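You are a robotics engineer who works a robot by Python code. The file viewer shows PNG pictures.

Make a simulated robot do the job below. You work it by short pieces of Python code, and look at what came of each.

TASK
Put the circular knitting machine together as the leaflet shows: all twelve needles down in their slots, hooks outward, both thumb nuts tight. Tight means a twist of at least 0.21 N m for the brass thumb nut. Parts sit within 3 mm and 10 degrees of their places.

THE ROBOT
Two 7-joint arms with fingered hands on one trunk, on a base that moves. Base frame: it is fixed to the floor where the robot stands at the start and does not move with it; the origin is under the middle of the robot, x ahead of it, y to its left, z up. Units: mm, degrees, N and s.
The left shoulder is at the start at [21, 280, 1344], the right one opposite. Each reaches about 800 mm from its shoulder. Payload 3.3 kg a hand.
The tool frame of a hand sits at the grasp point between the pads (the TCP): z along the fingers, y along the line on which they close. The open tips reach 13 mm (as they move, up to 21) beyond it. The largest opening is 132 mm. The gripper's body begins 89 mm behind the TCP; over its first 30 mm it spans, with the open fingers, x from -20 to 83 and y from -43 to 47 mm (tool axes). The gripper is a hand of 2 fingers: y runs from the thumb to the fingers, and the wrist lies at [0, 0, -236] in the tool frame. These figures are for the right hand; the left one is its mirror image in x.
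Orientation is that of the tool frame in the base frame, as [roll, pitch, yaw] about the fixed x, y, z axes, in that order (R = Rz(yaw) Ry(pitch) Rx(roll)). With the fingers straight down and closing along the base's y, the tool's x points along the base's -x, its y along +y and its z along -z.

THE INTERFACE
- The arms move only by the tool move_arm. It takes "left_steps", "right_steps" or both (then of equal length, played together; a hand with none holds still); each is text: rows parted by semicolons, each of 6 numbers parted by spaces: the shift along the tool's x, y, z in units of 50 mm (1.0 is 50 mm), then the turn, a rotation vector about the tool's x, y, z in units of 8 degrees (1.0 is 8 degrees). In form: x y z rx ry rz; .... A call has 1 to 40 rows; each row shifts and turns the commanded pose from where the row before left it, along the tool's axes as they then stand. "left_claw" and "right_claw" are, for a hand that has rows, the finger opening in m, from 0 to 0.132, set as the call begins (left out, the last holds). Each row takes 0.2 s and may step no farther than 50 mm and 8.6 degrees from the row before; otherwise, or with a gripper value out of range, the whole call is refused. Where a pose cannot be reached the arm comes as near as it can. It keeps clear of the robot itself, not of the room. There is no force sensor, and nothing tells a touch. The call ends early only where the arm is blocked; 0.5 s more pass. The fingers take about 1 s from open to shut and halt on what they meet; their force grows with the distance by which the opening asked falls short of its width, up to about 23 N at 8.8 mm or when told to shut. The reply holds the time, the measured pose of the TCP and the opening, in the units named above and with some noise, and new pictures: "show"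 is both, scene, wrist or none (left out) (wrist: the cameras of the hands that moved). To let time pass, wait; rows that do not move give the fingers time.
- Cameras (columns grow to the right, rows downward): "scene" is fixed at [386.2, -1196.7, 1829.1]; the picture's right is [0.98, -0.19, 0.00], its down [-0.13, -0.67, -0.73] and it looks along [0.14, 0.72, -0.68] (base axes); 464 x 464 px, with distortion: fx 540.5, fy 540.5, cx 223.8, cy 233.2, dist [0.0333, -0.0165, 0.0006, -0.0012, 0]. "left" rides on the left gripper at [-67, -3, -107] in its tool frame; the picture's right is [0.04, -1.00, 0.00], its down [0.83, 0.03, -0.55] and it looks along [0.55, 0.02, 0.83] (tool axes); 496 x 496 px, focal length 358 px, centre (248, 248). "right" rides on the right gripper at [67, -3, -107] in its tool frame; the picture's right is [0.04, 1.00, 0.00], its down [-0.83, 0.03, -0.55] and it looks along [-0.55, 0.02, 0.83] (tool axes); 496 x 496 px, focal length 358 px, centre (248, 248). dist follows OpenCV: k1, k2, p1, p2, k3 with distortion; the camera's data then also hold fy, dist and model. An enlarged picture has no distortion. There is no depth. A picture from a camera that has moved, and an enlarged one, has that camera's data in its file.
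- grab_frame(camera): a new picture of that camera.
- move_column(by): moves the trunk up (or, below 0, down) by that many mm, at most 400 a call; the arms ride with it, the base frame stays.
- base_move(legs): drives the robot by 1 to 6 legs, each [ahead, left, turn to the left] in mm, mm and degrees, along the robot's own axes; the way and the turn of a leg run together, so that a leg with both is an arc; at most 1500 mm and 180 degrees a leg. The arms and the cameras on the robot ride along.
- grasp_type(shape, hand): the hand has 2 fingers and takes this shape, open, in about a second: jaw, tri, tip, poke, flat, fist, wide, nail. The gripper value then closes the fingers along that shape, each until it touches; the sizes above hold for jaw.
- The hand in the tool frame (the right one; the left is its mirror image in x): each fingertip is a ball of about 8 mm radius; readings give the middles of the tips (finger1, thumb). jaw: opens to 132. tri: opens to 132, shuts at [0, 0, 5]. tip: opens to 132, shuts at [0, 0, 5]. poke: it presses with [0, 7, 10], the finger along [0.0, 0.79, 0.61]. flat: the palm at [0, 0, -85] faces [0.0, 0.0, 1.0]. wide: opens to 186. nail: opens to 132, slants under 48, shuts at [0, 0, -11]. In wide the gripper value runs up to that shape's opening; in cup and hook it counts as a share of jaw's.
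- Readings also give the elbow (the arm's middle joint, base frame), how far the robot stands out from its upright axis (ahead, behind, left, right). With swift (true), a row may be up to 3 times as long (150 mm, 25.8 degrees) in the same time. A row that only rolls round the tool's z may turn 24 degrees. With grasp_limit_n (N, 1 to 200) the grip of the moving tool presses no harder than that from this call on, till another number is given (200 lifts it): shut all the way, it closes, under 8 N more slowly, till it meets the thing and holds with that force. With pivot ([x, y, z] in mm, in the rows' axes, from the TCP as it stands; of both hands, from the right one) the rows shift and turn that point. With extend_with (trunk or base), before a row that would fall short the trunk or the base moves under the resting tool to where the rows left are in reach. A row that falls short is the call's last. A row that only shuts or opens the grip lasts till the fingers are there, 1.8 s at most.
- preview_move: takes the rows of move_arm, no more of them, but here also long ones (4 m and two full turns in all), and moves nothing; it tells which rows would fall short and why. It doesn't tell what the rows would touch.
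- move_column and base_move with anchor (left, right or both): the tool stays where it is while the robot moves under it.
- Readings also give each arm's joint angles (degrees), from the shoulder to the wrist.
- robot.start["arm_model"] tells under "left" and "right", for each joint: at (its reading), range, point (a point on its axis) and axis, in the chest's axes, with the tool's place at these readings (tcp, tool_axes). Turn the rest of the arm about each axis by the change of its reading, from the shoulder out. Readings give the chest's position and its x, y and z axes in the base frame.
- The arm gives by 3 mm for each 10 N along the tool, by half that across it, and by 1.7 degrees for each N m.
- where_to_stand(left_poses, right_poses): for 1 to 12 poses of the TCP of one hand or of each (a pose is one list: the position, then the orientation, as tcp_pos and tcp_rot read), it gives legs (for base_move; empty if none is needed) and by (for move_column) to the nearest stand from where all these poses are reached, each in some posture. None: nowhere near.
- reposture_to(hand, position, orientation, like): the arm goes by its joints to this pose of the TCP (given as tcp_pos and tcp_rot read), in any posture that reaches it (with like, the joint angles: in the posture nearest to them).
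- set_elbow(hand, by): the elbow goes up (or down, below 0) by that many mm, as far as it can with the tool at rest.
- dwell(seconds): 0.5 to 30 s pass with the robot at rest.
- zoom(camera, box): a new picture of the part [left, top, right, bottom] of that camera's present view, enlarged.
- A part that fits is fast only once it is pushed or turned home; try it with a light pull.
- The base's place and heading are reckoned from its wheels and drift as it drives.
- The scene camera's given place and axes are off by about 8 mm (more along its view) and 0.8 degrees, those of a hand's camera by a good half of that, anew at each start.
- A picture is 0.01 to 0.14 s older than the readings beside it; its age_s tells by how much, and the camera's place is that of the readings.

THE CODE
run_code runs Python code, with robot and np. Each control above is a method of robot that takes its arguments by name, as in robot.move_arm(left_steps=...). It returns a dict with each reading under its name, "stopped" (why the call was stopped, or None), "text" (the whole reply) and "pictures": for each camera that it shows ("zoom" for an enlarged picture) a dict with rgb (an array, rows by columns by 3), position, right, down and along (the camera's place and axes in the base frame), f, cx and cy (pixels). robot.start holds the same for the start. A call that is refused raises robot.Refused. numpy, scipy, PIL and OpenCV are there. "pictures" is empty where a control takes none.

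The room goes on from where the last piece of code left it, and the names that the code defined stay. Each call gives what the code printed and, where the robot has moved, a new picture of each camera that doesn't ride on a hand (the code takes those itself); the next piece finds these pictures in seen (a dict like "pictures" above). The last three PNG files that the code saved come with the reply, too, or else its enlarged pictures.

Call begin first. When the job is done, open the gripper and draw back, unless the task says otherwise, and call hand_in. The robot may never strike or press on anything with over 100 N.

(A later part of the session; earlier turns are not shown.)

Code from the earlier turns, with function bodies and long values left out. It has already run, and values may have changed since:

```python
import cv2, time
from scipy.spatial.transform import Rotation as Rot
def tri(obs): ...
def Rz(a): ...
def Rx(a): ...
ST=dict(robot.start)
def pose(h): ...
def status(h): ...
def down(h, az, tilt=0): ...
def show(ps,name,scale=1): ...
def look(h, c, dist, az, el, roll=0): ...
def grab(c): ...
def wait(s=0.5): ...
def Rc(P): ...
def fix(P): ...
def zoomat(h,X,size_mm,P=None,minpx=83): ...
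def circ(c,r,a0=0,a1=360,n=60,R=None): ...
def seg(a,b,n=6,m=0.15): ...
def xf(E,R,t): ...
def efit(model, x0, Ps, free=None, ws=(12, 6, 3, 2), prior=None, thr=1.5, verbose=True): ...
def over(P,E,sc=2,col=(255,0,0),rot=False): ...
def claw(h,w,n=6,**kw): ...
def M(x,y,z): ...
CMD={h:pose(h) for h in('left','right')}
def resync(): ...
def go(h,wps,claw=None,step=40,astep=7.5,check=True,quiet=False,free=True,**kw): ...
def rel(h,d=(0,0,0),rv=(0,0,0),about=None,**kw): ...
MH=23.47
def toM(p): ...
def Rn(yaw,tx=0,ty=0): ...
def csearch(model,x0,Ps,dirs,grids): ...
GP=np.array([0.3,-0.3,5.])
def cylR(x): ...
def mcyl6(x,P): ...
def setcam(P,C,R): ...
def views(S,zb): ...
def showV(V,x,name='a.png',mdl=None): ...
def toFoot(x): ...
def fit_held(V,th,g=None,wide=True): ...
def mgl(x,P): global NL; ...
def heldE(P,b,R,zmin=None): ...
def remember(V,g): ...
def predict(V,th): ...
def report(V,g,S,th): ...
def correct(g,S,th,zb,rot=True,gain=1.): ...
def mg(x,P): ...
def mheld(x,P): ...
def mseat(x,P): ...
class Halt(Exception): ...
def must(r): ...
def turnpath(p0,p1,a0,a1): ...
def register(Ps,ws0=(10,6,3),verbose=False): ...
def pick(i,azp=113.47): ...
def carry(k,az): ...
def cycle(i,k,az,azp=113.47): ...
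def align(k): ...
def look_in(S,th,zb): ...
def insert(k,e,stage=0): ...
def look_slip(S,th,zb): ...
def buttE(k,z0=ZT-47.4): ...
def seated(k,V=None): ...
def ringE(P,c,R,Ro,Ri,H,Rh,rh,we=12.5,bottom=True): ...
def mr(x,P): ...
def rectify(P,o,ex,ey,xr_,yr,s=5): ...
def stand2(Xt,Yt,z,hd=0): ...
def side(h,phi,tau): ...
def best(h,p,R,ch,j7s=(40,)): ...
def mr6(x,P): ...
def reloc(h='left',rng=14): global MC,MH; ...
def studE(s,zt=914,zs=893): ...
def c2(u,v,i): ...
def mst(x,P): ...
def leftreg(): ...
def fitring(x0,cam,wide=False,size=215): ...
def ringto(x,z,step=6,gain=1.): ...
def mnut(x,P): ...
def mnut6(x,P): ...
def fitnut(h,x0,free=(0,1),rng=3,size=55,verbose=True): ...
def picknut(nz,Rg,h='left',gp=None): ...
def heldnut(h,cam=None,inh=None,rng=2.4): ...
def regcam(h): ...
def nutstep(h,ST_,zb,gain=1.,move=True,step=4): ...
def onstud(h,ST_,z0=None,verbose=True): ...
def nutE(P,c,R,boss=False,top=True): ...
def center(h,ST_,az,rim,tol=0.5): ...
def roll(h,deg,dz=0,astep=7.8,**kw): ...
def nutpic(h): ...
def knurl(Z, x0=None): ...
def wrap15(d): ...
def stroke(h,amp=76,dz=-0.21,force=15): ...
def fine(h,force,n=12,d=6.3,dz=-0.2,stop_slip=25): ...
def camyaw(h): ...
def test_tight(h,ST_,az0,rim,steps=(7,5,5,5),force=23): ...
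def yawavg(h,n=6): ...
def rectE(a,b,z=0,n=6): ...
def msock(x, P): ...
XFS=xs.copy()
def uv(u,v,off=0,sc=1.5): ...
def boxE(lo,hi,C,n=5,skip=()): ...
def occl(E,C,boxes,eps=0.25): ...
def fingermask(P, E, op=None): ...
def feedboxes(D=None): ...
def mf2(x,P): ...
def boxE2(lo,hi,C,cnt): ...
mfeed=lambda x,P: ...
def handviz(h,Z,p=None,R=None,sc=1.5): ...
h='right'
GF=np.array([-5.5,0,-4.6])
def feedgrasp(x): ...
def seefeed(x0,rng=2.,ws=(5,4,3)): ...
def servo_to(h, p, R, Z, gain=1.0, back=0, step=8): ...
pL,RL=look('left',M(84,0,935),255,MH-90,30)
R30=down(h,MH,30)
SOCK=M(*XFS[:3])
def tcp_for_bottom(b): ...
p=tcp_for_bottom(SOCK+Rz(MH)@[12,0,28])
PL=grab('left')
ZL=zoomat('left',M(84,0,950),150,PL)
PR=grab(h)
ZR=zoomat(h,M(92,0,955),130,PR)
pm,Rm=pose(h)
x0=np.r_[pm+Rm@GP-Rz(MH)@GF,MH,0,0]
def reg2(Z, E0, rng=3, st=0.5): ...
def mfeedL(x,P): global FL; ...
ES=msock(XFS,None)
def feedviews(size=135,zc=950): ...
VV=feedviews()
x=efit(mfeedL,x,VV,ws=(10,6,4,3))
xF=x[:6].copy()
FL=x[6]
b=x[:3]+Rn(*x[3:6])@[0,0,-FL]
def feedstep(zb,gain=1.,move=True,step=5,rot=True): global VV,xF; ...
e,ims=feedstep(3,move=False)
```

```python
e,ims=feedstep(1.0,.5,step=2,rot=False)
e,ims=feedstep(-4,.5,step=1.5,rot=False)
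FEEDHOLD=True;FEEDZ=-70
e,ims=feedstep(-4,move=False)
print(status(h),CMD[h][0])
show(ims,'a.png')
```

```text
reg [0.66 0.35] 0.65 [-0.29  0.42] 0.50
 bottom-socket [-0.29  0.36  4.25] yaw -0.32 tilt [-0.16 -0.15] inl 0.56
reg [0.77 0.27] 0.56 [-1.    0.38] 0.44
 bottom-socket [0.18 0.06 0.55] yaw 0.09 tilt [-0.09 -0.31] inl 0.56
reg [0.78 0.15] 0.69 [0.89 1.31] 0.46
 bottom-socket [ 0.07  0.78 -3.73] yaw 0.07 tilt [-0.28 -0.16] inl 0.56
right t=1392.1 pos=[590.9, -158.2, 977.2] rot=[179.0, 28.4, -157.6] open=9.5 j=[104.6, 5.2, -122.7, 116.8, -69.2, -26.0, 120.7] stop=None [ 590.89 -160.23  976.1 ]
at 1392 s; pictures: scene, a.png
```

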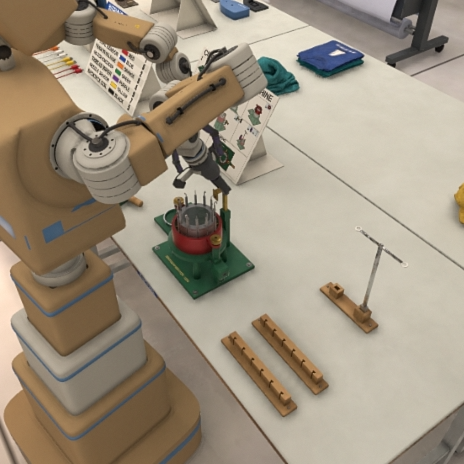

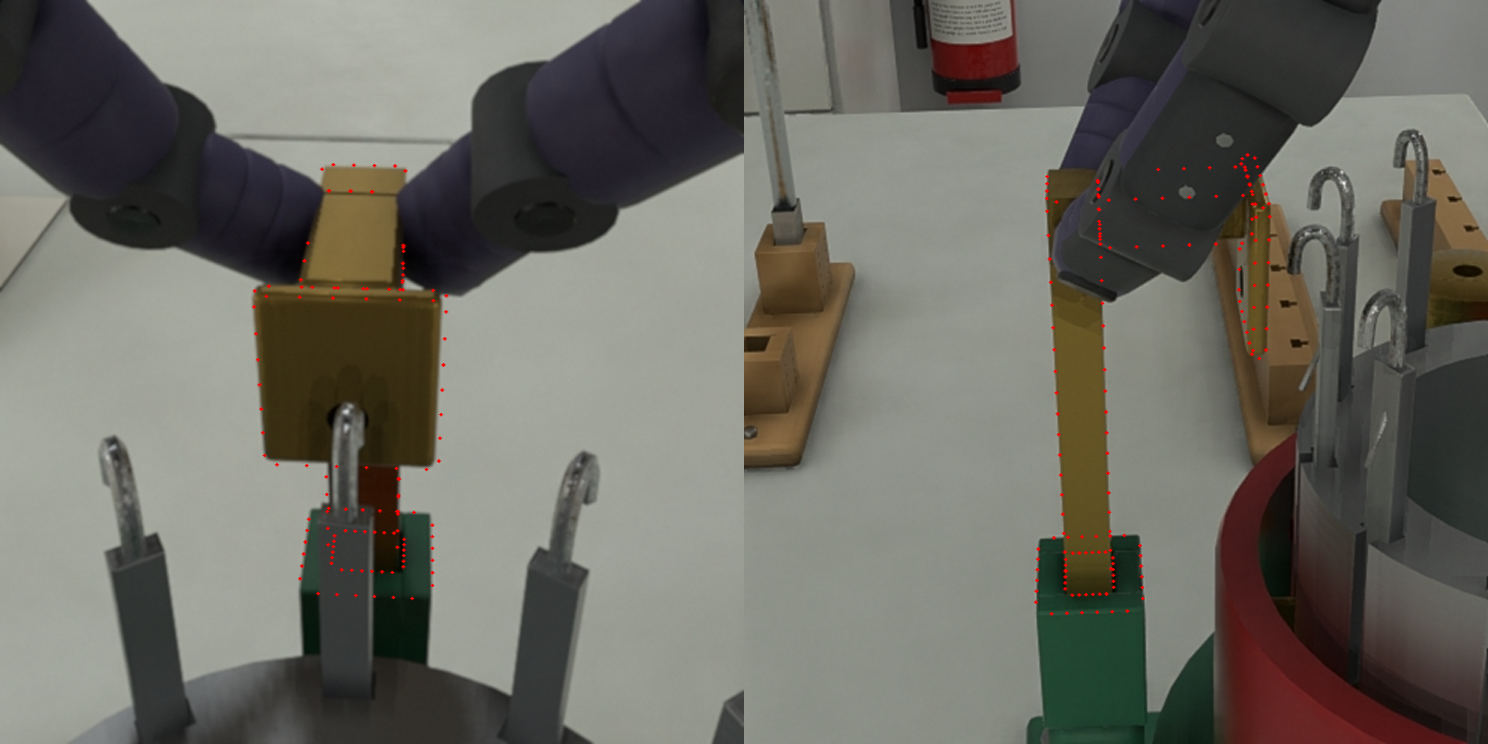

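```python
FEEDZ=-55
def feeddown(dz,side=0.):
    global xF
    must(rel(h,Rz(MH)@[0,side,-dz],step=2,quiet=True));wait();xF[2]-=dz
    VV=feedviews(125,SOCK[2]+42)
    x=csearch(mfeed,xF,VV,np.eye(6)[[2]],[np.arange(-1,dz+1.1,.5)]);x=efit(mfeed,x,VV,ws=(6,4,3),verbose=False);xF=x.copy()
    print(' top',toM(x[:3]),'depth %.1f'%(SOCK[2]-(x[2]-FL)),'yaw %.2f'%(x[3]-MH),'tilt',x[4:6],'inl %.2f'%efit.inl,'tcp-cmd',pose(h)[0]-CMD[h][0],'tcp z',pose(h)[0][2])
    return [over(Z,np.vstack([mfeed(x,Z),ES]),1.5,rot=True) for Z in VV]
ims=feeddown(6,-0.5);ims=feeddown(5);ims=feeddown(4)
show(ims,'a.png')
```

```text
reg [0.67 0.3 ] 0.58 [-0.06  1.01] 0.40
 top [ 86.4    0.02 971.62] depth 10.3 yaw 0.72 tilt [-0.52 -0.53] inl 0.46 tcp-cmd [-1.39  0.69 -0.  ] tcp z 970.1
reg [0.64 0.26] 0.65 [-0.62  0.53] 0.38
 top [ 86.55  -0.18 966.26] depth 15.7 yaw 0.22 tilt [-0.04 -0.54] inl 0.49 tcp-cmd [ 0.51 -0.01 -0.  ] tcp z 965.1
reg [0.82 0.24] 0.58 [-0.58  0.37] 0.40
 top [ 87.18  -0.2  963.3 ] depth 18.7 yaw -0.16 tilt [-0.15 -0.21] inl 0.54 tcp-cmd [-0.69 -0.71 -0.1 ] tcp z 961.0
at 1396 s; pictures: scene, a.png
```

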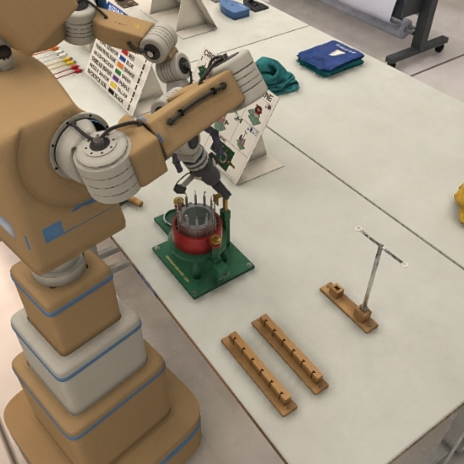

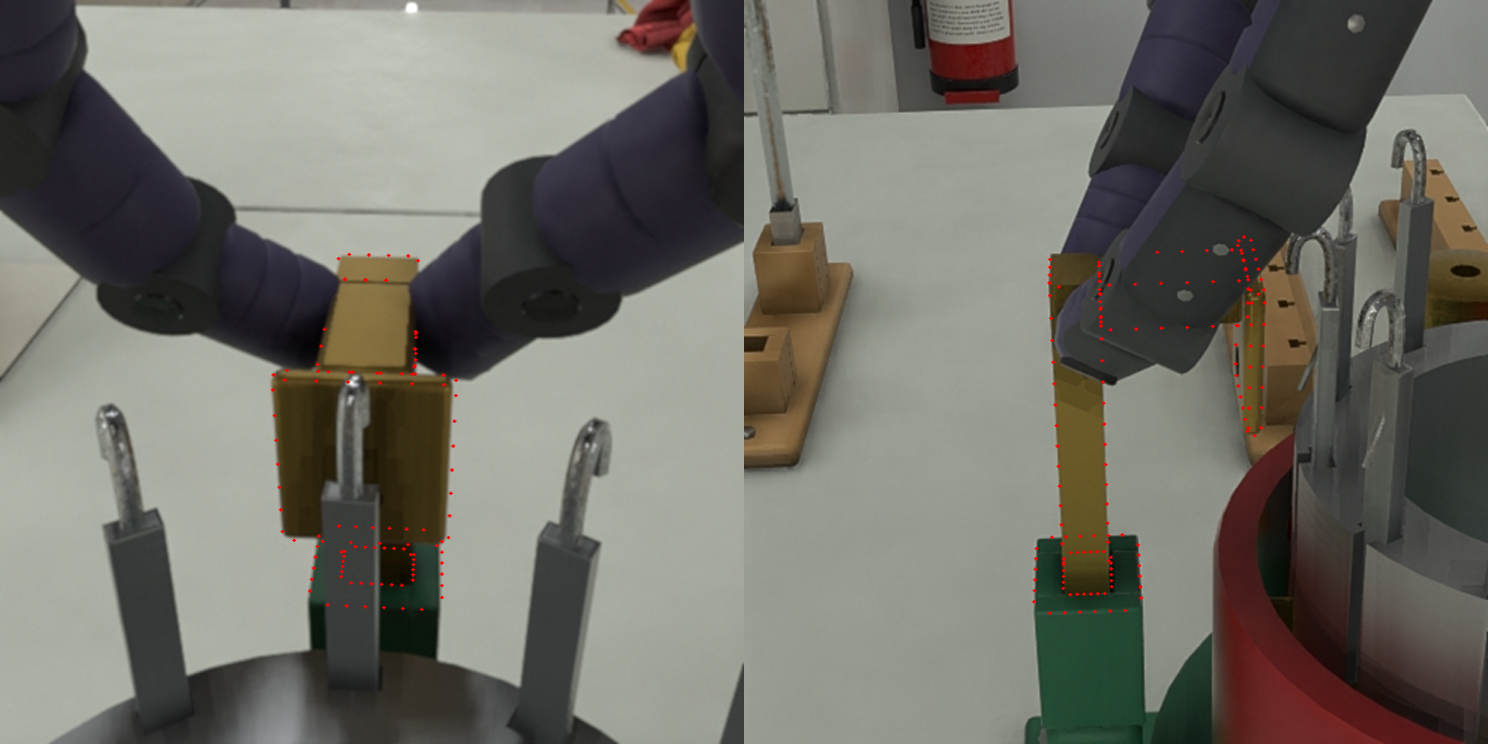

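```python
ims=feeddown(2.5);ims=feeddown(2.5);ims=feeddown(2.)
ZL=zoomat('left',M(87,0,890),70);ZL,_,_=reg2(ZL,ES)
ez=np.array([0,0,1.])
show([ims[1],rectify(ZL,M(0,XFS[1]+11.5,0),-Rz(MH)[:,0],ez,(-110,-65),(860,915),12)],'a.png')
```

```text
reg [0.82 0.21] 0.54 [-0.4  -0.08] 0.42
 top [ 87.2    0.19 960.56] depth 21.4 yaw -0.01 tilt [ 0.03 -0.27] inl 0.49 tcp-cmd [-0.09 -0.11 -0.9 ] tcp z 957.7
reg [0.67 0.2 ] 0.62 [-1.17  0.17] 0.33
 top [ 86.93   0.01 957.46] depth 24.5 yaw -0.70 tilt [0.48 0.01] inl 0.53 tcp-cmd [-0.79 -0.51 -0.2 ] tcp z 955.9
reg [0.67 0.21] 0.62 [ 0.09 -2.7 ] 0.29
 top [ 86.75   0.65 955.98] depth 26.0 yaw 0.70 tilt [-0.24 -0.51] inl 0.44 tcp-cmd [0.01 0.39 0.6 ] tcp z 954.7
at 1400 s; pictures: scene, a.png
```

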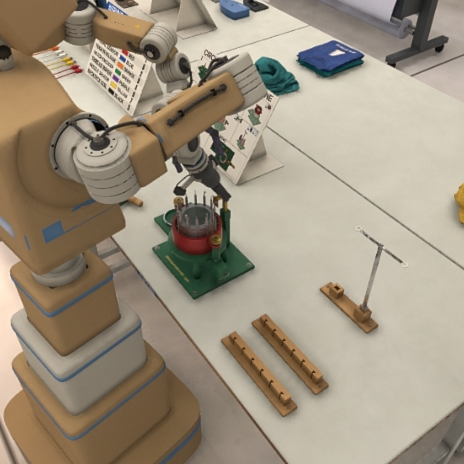

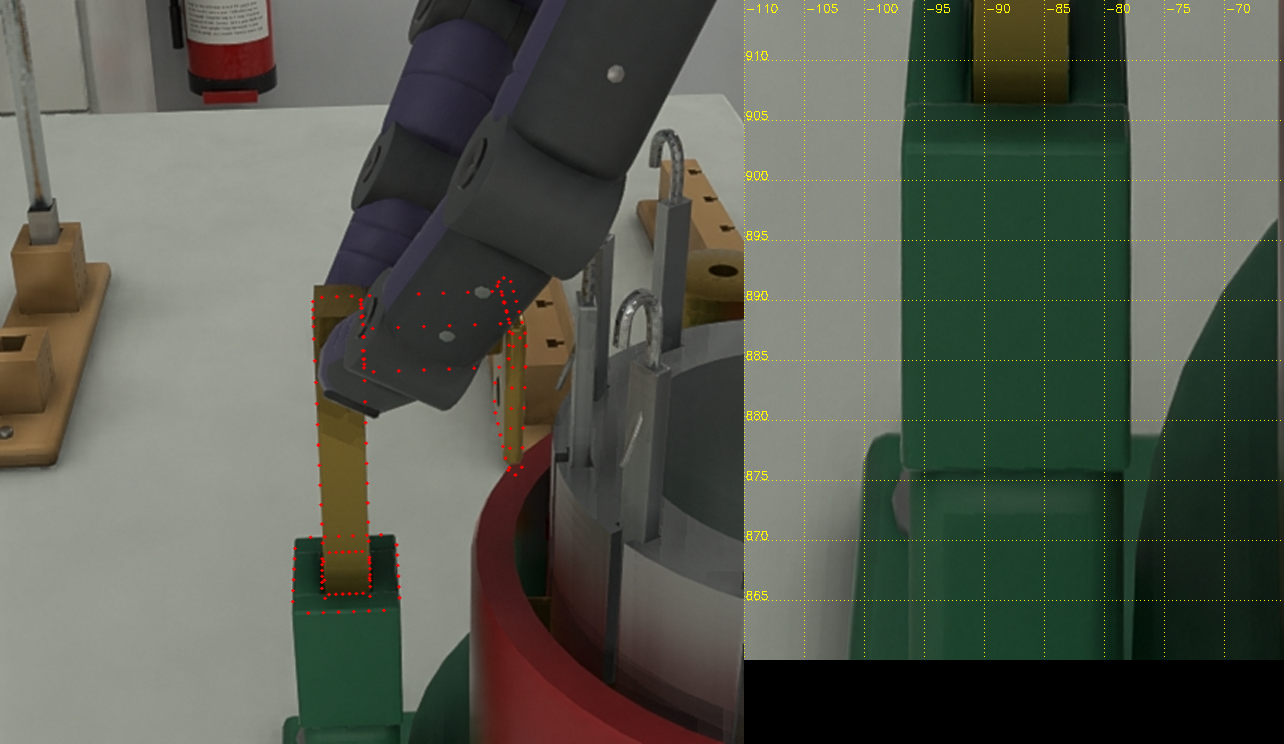

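```python
ESL=ES[[i for i in range(len(ES)) if i>=24 or 12<=i<18]]
def feedz(z0):
    Z=zoomat('left',M(80,0,930),95);Z,a,i=reg2(Z,ESL,1.5)
    def m(x,P):
        E=np.vstack([seg([-3.5,-6,0],[4,-6,0],8,.1),seg([-1,6,0],[4,6,0],5,.1),seg([-29.7,11,-25.9],[-27.7,11,-25.9],3,.3),seg([4,6,-5],[4,6,-45],12,.05),seg([-4,6,-25],[-4,6,-45],6,.05)])
        return xf(E,Rn(MH-.3,0,x[2]),M(x[0],-0.5,x[1]))
    x=csearch(m,[87.2,z0,0],[Z],np.eye(3)[[1]],[np.arange(-3,3.1,.25)]);x=efit(m,x,[Z],ws=(4,3),verbose=False)
    print(' top Xt %.2f z %.2f tilt %.2f depth %.2f inl %.2f'%(*x,SOCK[2]-(x[1]-FL),efit.inl),'tcp',pose(h)[0][2],'cmd',CMD[h][0][2]);return over(Z,m(x,Z),1.5,rot=True),x[1]
im,z=feedz(957)
for i in range(3):
    must(rel(h,[0,0,-1.5],quiet=True));wait();im2,z=feedz(z-.5)
show([im,im2],'a.png')
```

```text
top Xt 86.62 z 957.64 tilt -0.38 depth 24.33 inl 0.97 tcp 954.7 cmd 954.102517166086
 top Xt 87.14 z 957.44 tilt -0.05 depth 24.53 inl 1.00 tcp 955.8 cmd 952.602517166086
 top Xt 86.38 z 957.35 tilt -0.62 depth 24.62 inl 1.00 tcp 954.3 cmd 951.102517166086
 top Xt 86.42 z 957.38 tilt -0.62 depth 24.58 inl 1.00 tcp 953.9 cmd 949.602517166086
at 1402 s; pictures: scene, a.png
```

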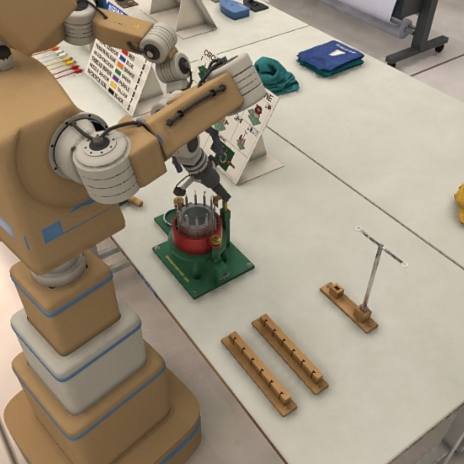

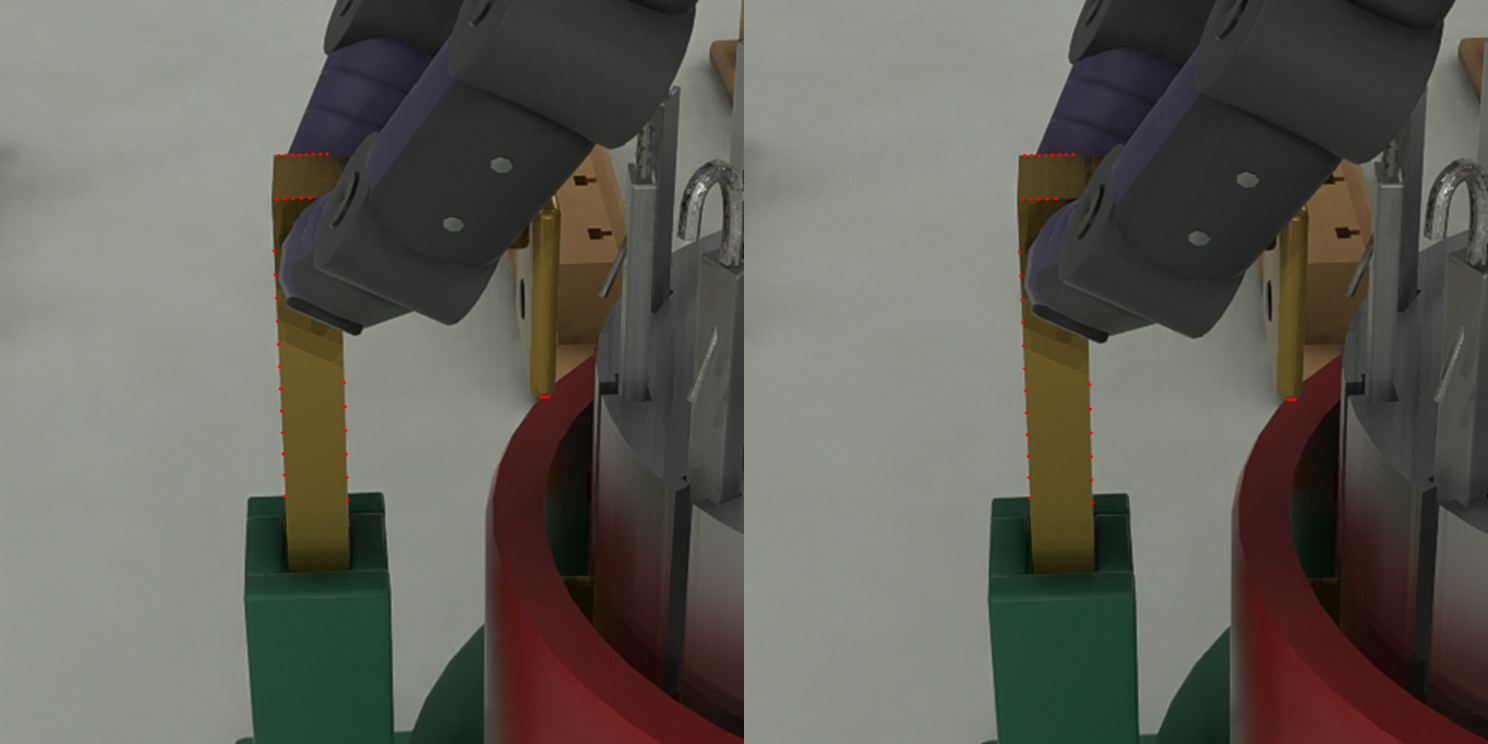

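```python
must(rel(h,[0,0,4],step=2,quiet=True));claw(h,24,5);wait()
must(rel(h,Rz(MH)@[0,0,25],step=6,quiet=True));must(rel(h,[0,0,50],step=20,quiet=True));wait()
im,z=feedz(957.4)
resync()
show([im,cv2.resize(grab(h)['rgb'][::-1,::-1],None,fx=1.5,fy=1.5)],'a.png')
```

```text
top Xt 86.03 z 957.70 tilt -0.85 depth 24.26 inl 1.00 tcp 1028.4 cmd 1028.602517166086
at 1409 s; pictures: scene, a.png
```

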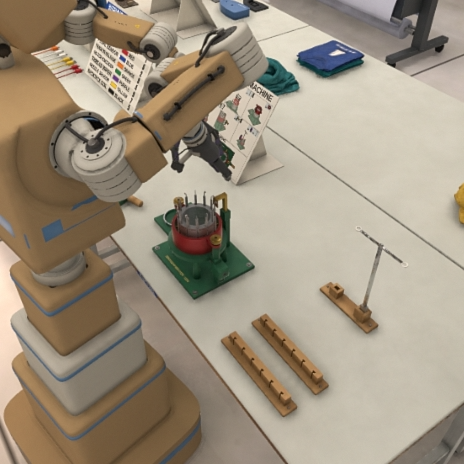

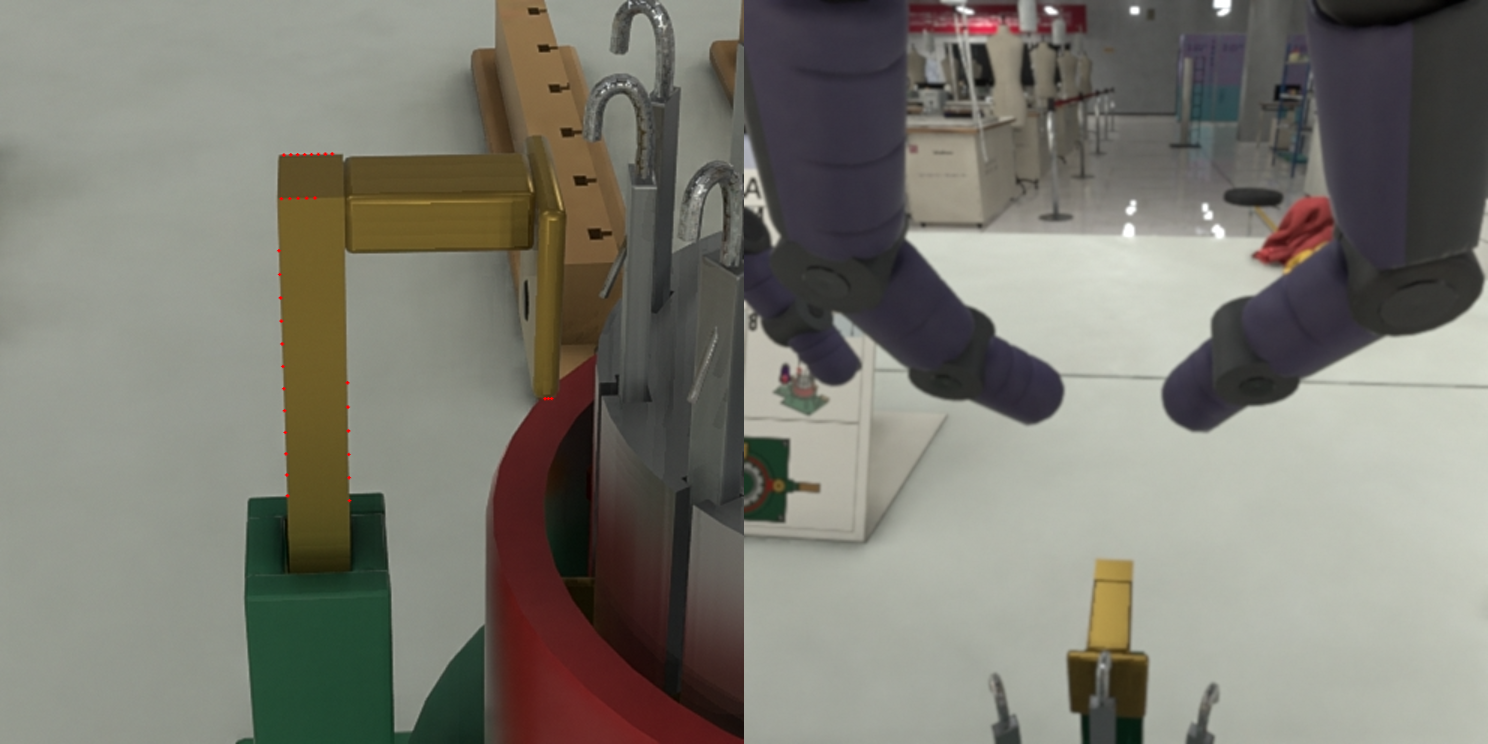

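```python
ch=(np.array(ST['chest position']),np.array(ST['chest axes']))
CS=M(0,-122,820);VC=[]
must(go(h,[(M(60,-150,1030),down(h,MH+30,20)),(M(0,-210,980),down(h,MH+90,20))],claw=70,quiet=True))
for a_,el in ((90,28),(55,28),(125,30)):
    p,R=look(h,CS,225,MH+a_,el);print(toM(p),np.round(best(h,p,R,ch,(0,))[0]))
    r=go(h,[(p,R)],quiet=True,step=30)
    if r is None: continue
    wait();VC.append(zoomat(h,CS,90))
print(status(h))
show([Z['rgb'][::-1,::-1] for Z in VC],'a.png',1.3)
```

```text
[   1.98 -210.78  863.34] 43.0
[ -49.3  -195.86  863.34] 19.0
[  51.65 -192.31  866.41] 45.0
right t=1419.2 pos=[640.4, -346.8, 867.5] rot=[180.0, 26.5, -31.5] open=69.5 j=[85.1, 48.2, -124.5, 78.8, -47.5, 29.5, -81.5] stop=None
at 1419 s; pictures: scene, a.png
```

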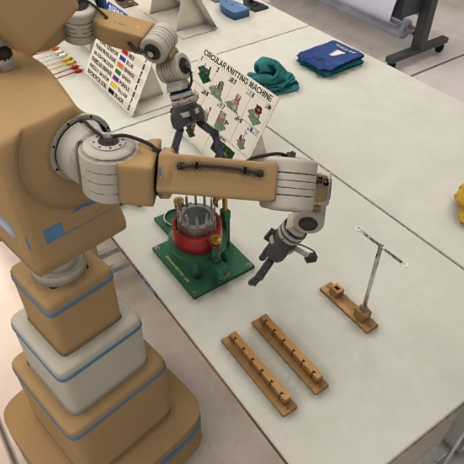

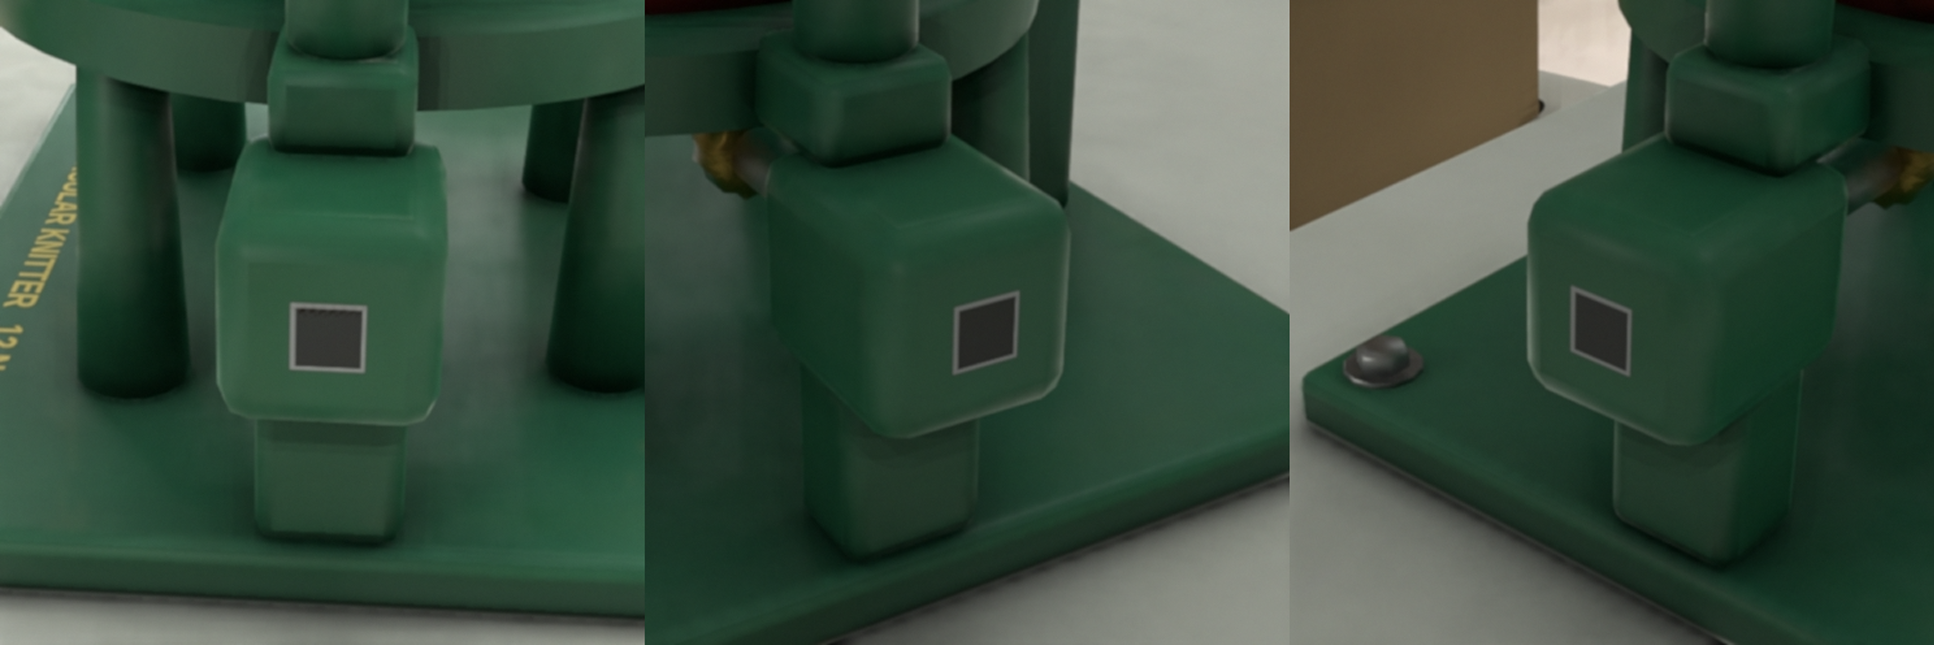

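```python
uv3=lambda u,v,k:(496-(u-644.8*k)/1.3,496-v/1.3)
X,r=tri([(VC[0],*uv3(328,337,0)),(VC[1],*uv3(986,332,1)),(VC[2],*uv3(1600,330,2))]);print(toM(X),r)
def mcs(x,P=None):
    # x: Xt,Yt,z, roll, a_in, a_out
    E=np.vstack([rectE(x[4],x[4],n=6),rectE(x[5],x[5],n=6)]);return xf(E,Rz(MH)@Rx(90)@Rz(x[3]),M(*x[:3]))
XCS=efit(mcs,np.r_[toM(X),0,4.4,5.3],VC,ws=(3,2))
for Z in VC: print(reg2(Z,mcs(XCS),1.5,.25)[1:])
Zr=[rectify(reg2(Z,mcs(XCS),1.5,.25)[0],M(0,XCS[1],0),Rz(MH)[:,0],ez,(-22,22),(795,845),12) for Z in VC]
show(Zr,'a.png')
# mast socket and cone ring, with the left camera
VK=[];VKw=[]
for a_,el,c in ((-90,60,(50,95,830)),(-135,58,(50,95,830)),(-50,58,(50,95,830))):
    p,R=look('left',M(*c),315,MH+a_,el);print(toM(p),np.round(best('left',p,R,ch,(0,))[0]))
    r=go('left',[(p,R)],quiet=True,claw=130)
    if r is None: continue
    wait();P=grab('left');cam=regcam('left');VKw.append(setcam(fix(P),cam['position'],Rc(cam)))
    VK.append([setcam(zoomat('left',X_,s_,P),cam['position'],Rc(cam)) for X_,s_ in ((M(84,107,806),60),(M(25,165,780),120))])
show([Z['rgb'][::-1,::-1] for Z in VKw],'b.png');show(np.vstack([np.hstack([v[i]['rgb'][::-1,::-1] for v in VK]) for i in (0,1)]),'c.png')
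```

```text
[   0.86 -125.96  820.21] [0.33 0.12 0.41]
fit [   0.98 -125.92  820.5     0.01    4.51    5.34] med 0.20 inl 0.79
(array([-0.07, -0.75]), np.float64(1.0))
(array([ 0.05, -0.55]), np.float64(1.0))
(array([ 0.02, -0.01]), np.float64(1.0))
[ 53.97 192.39 991.68] -5.0
[125.62 165.01 988.19] -99
NOT MOVED: left hand would fall short: row 3, 4, 5, 6, 7 (row 3: the arm would meet the robot's body; short by 8.0 mm and 4.0 degrees; no clear posture reaches the last pose from here; it does with the base 100.0 mm ahead and 0.0 to the left; it does with the tool turned by [-6.0, -14.0, 0.0] degrees about the base axes; with extend_with the robot looks for a place from which the rows are in reach)

[-13.15 176.44 988.19] 1.0
at 1423 s; pictures: scene, a.png, b.png, c.png
```

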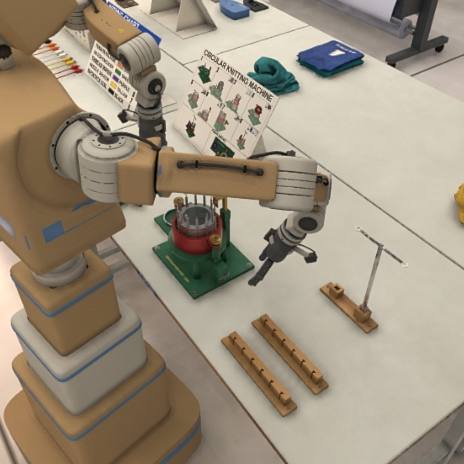

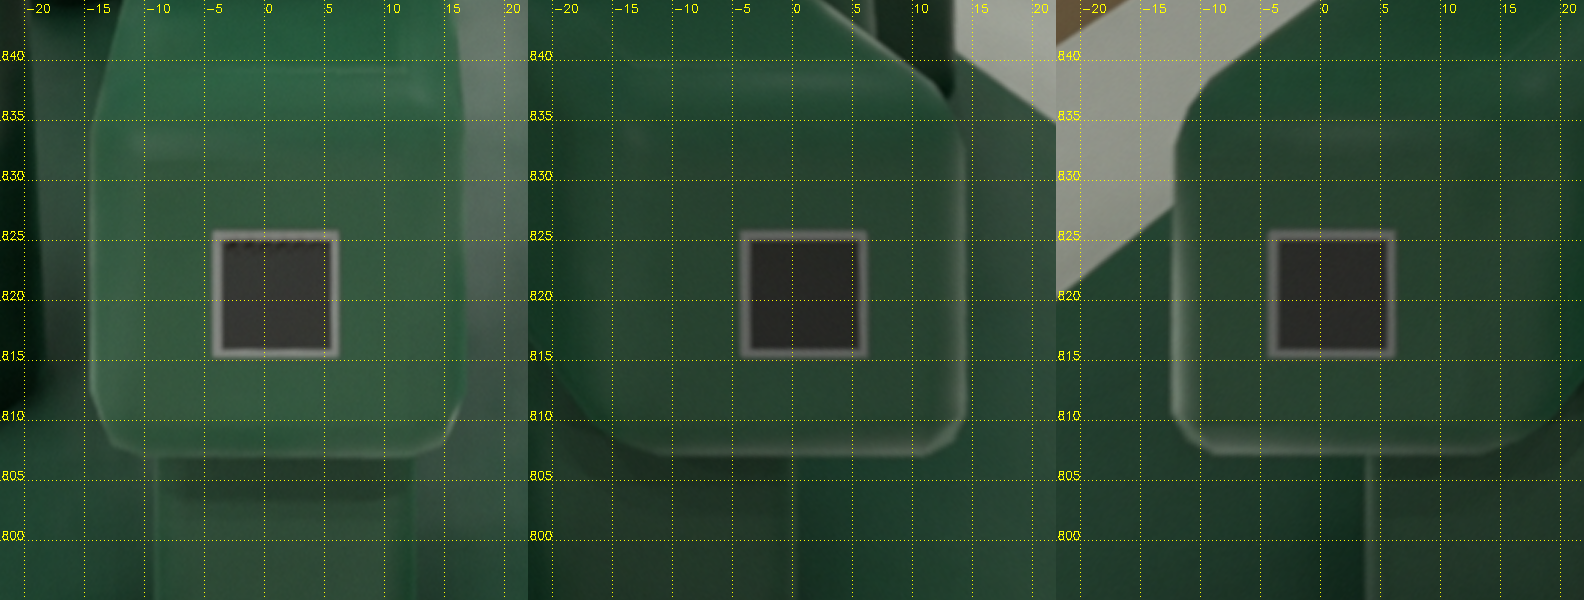

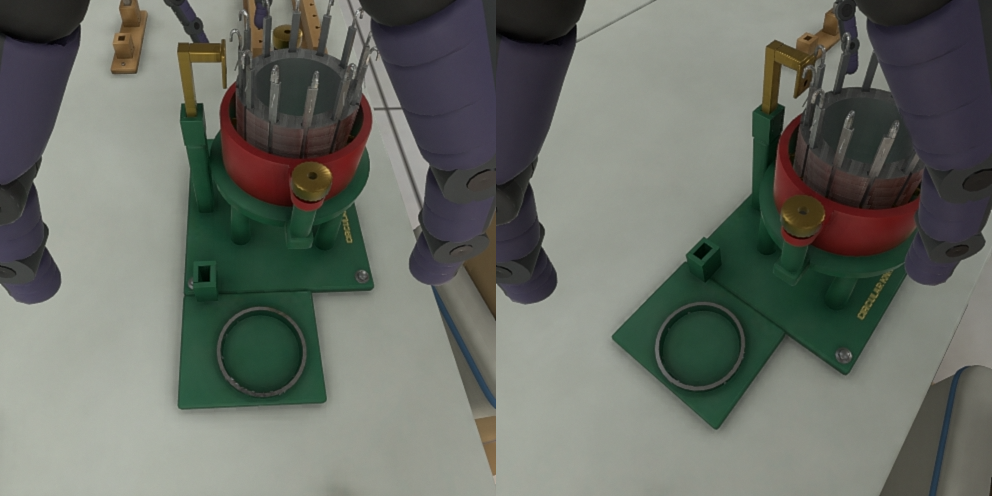

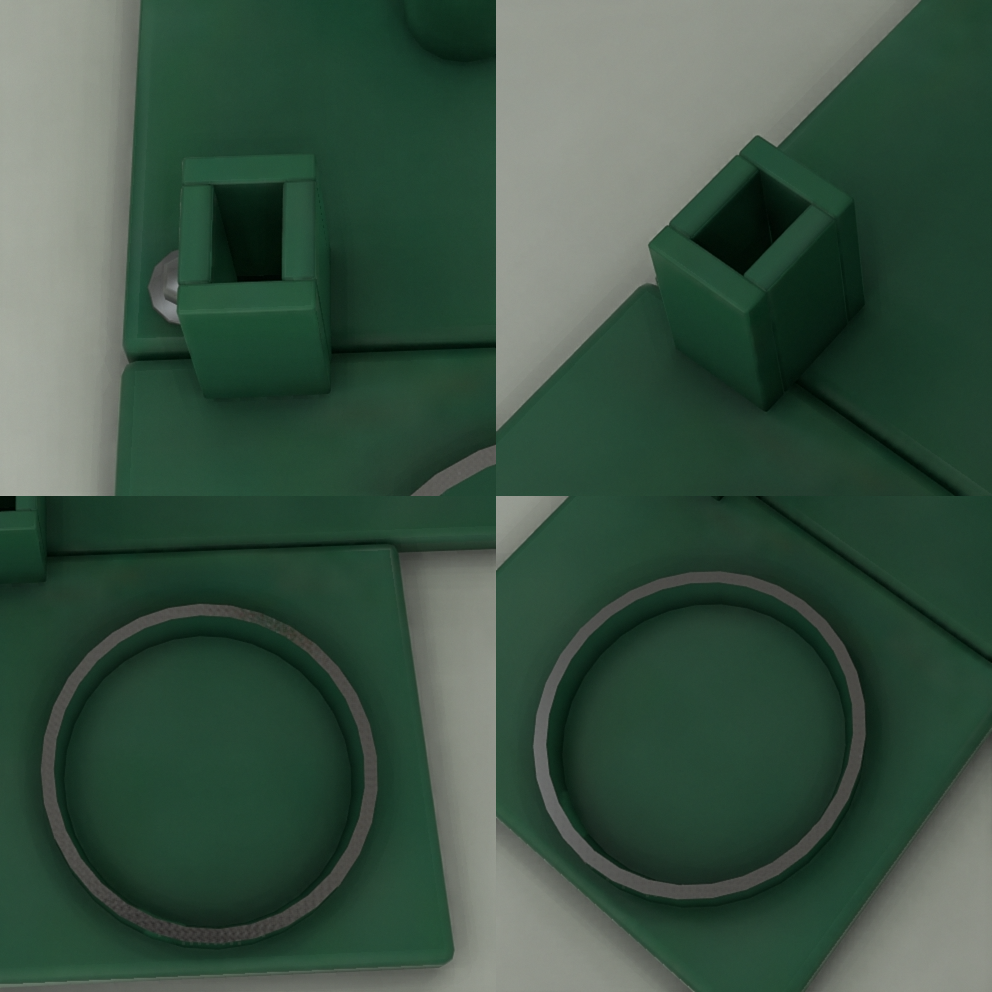

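```python
X,r=tri([(VK[0][0],496-248,496-232),(VK[1][0],496-(753-496),496-221)]);print('mast socket',toM(X),r)
XMS=efit(msock,np.r_[toM(X),0,5.4,8.4,4],[v[0] for v in VK],ws=(8,5,3))
X,r=tri([(VK[0][1],496-209,496-(774-496)),(VK[1][1],496-(699-496),496-(734-496))]);print('ring',toM(X),r)
mring=lambda x,P=None:np.vstack([circ(M(*x[:3]),x[3],n=80),circ(M(*x[:3]),x[4],n=80)])
XRG=efit(mring,np.r_[toM(X),37.5,40.5],[v[1] for v in VK],ws=(8,5,3))
show([over(VK[0][0],msock(XMS,None),1,rot=True),over(VK[1][0],msock(XMS,None),1,rot=True),over(VK[0][1],mring(XRG),1,rot=True)],'a.png')
CK=M(-42,317,772);VQ=[]
for a_,el,d in ((-90,70,260),(0,65,260),(90,60,260)):
    p,R=look('left',CK,d,MH+a_,el);print(toM(p),np.round(best('left',p,R,ch,(0,-90))[0]))
```

```text
mast socket [ 84.58 104.09 807.46] [0.16 0.16]
fit [ 84.68 104.29 807.48  -0.22   5.41   8.42   5.02] med 0.39 inl 0.88
ring [ 34.83 170.72 778.67] [0.18 0.18]
fit [ 35.08 170.28 778.2   38.99  39.59] med 1.36 inl 0.29
[-39.25 365.98 896.49] 15.0
[-101.64  319.75  891.74] 25.0
[-44.75 247.15 886.09] 7.0
at 1423 s; pictures: a.png
```

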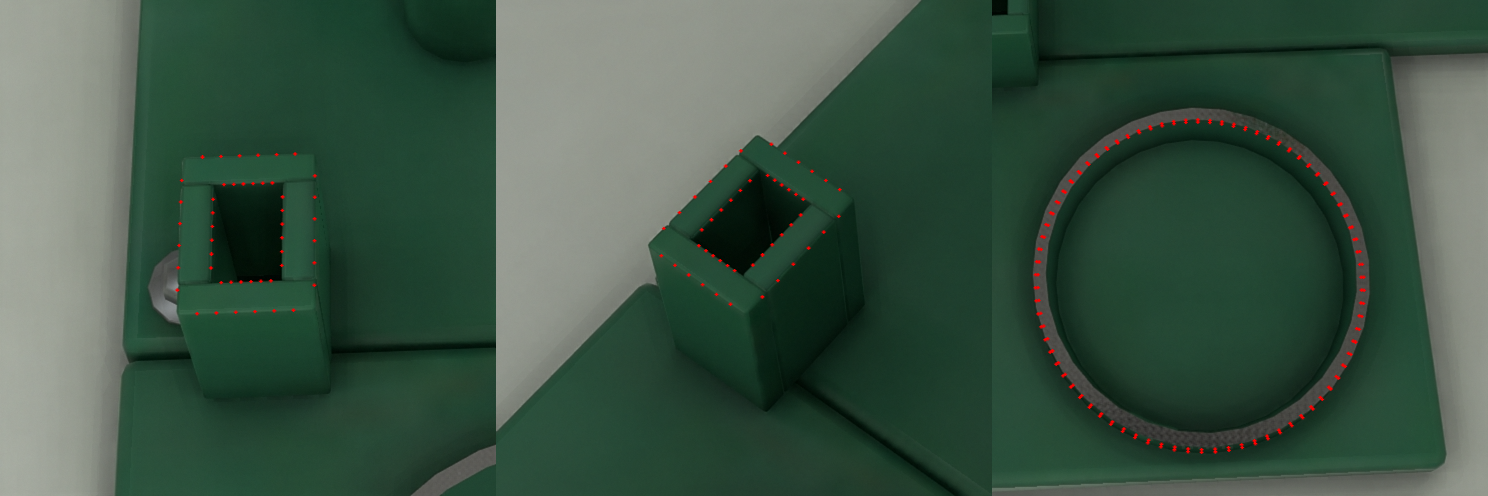

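```python
Ps=[v[1] for v in VK]
x=csearch(mring,np.r_[34.8,169,778.7,37.5,41],Ps,np.array([[1,0,0,0,0],[0,1,0,0,0],[0,0,0,1,0],[0,0,0,0,1.]]),[[-.5,0,.5],np.arange(-1,2.1,.5),np.arange(-1,1.1,.5),np.arange(-1,1.1,.5)])
XRG=efit(mring,x,Ps,ws=(3,2))
VQw=[]
for a_,el,d in ((-90,70,260),(-20,60,260),(60,58,260)):
    p,R=look('left',CK,d,MH+a_,el)
    r=go('left',[(p+[0,0,60],R),(p,R)] if a_==-90 else [(p,R)],quiet=True,claw=110)
    if r is None: continue
    wait();P=grab('left');VQw.append(fix(P));VQ.append(zoomat('left',CK,125,P))
print(status('left'))
show([Z['rgb'][::-1,::-1] for Z in VQ],'a.png',1.3);show([over(Z,mring(XRG),1,rot=True) for Z in Ps],'b.png')
```

```text
fit [ 34.81 169.42 783.3   36.88  40.01] med 0.22 inl 1.00
left t=1432.4 pos=[341.6, 10.8, 883.4] rot=[-179.8, 1.7, 83.1] open=108.2 j=[78.9, 14.2, -106.5, 106.2, -73.1, -15.0, 141.0] stop=None
at 1432 s; pictures: scene, a.png, b.png
```

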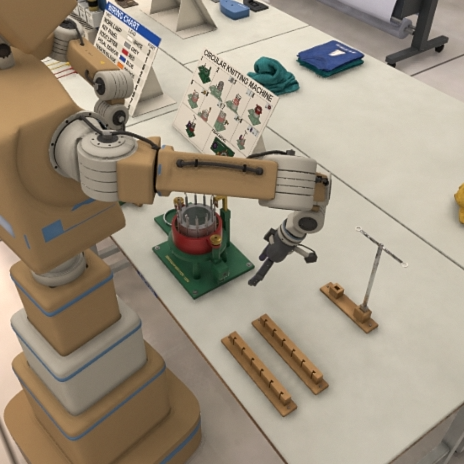

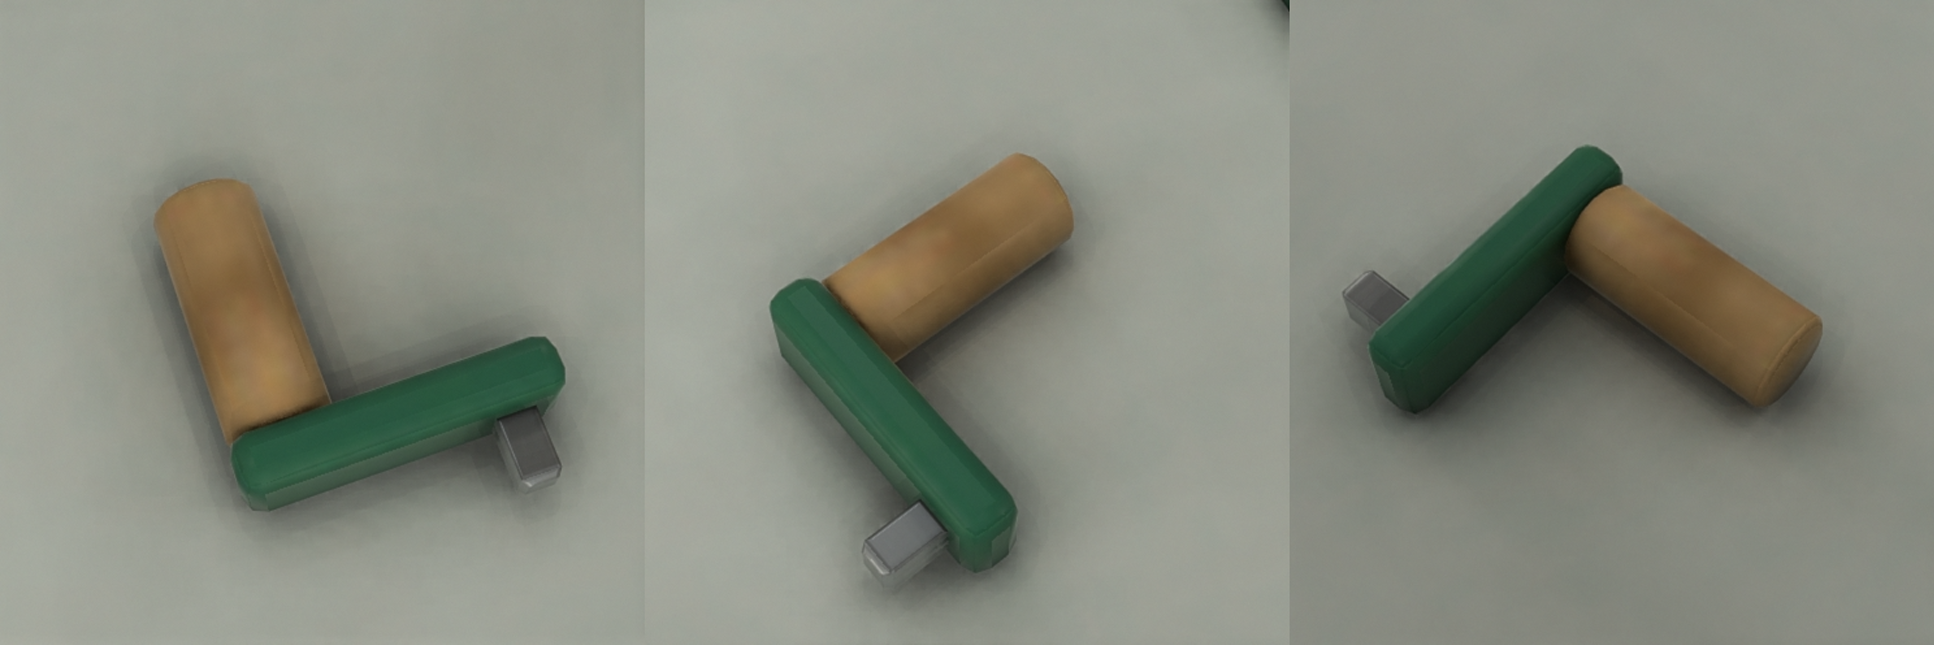

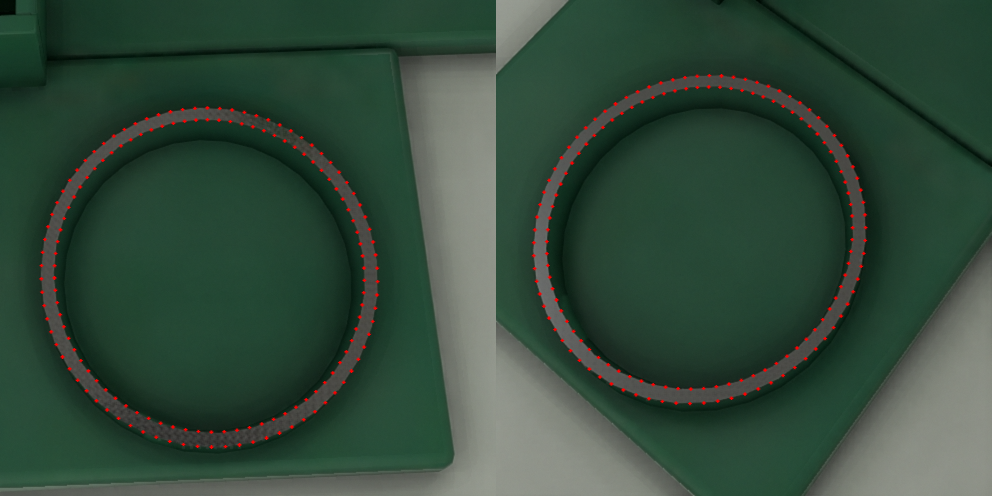

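```python
o=lambda k,u,v:(VQ[k],*uv3(u,v,k))
for k,ob in {'peg tip top':[o(0,540,470),o(1,880,555),o(2,1358,285)],'peg root top':[o(0,520,413),o(1,932,513)]}.items():
    X,r=tri(ob);print(k,toM(X),r)
s_=6
show([rectify(Z,M(0,0,z_),Rz(MH)[:,0],Rz(MH)[:,1],(-95,5),(265,365),s_) for Z,z_ in ((VQ[0],771),(VQ[1],771),(VQ[2],771))],'a.png')
```

```text
peg tip top [-80.59 348.98 775.79] [0.3  0.41 0.54]
peg root top [-77.85 338.23 777.45] [0.01 0.01]
at 1432 s; pictures: a.png
```

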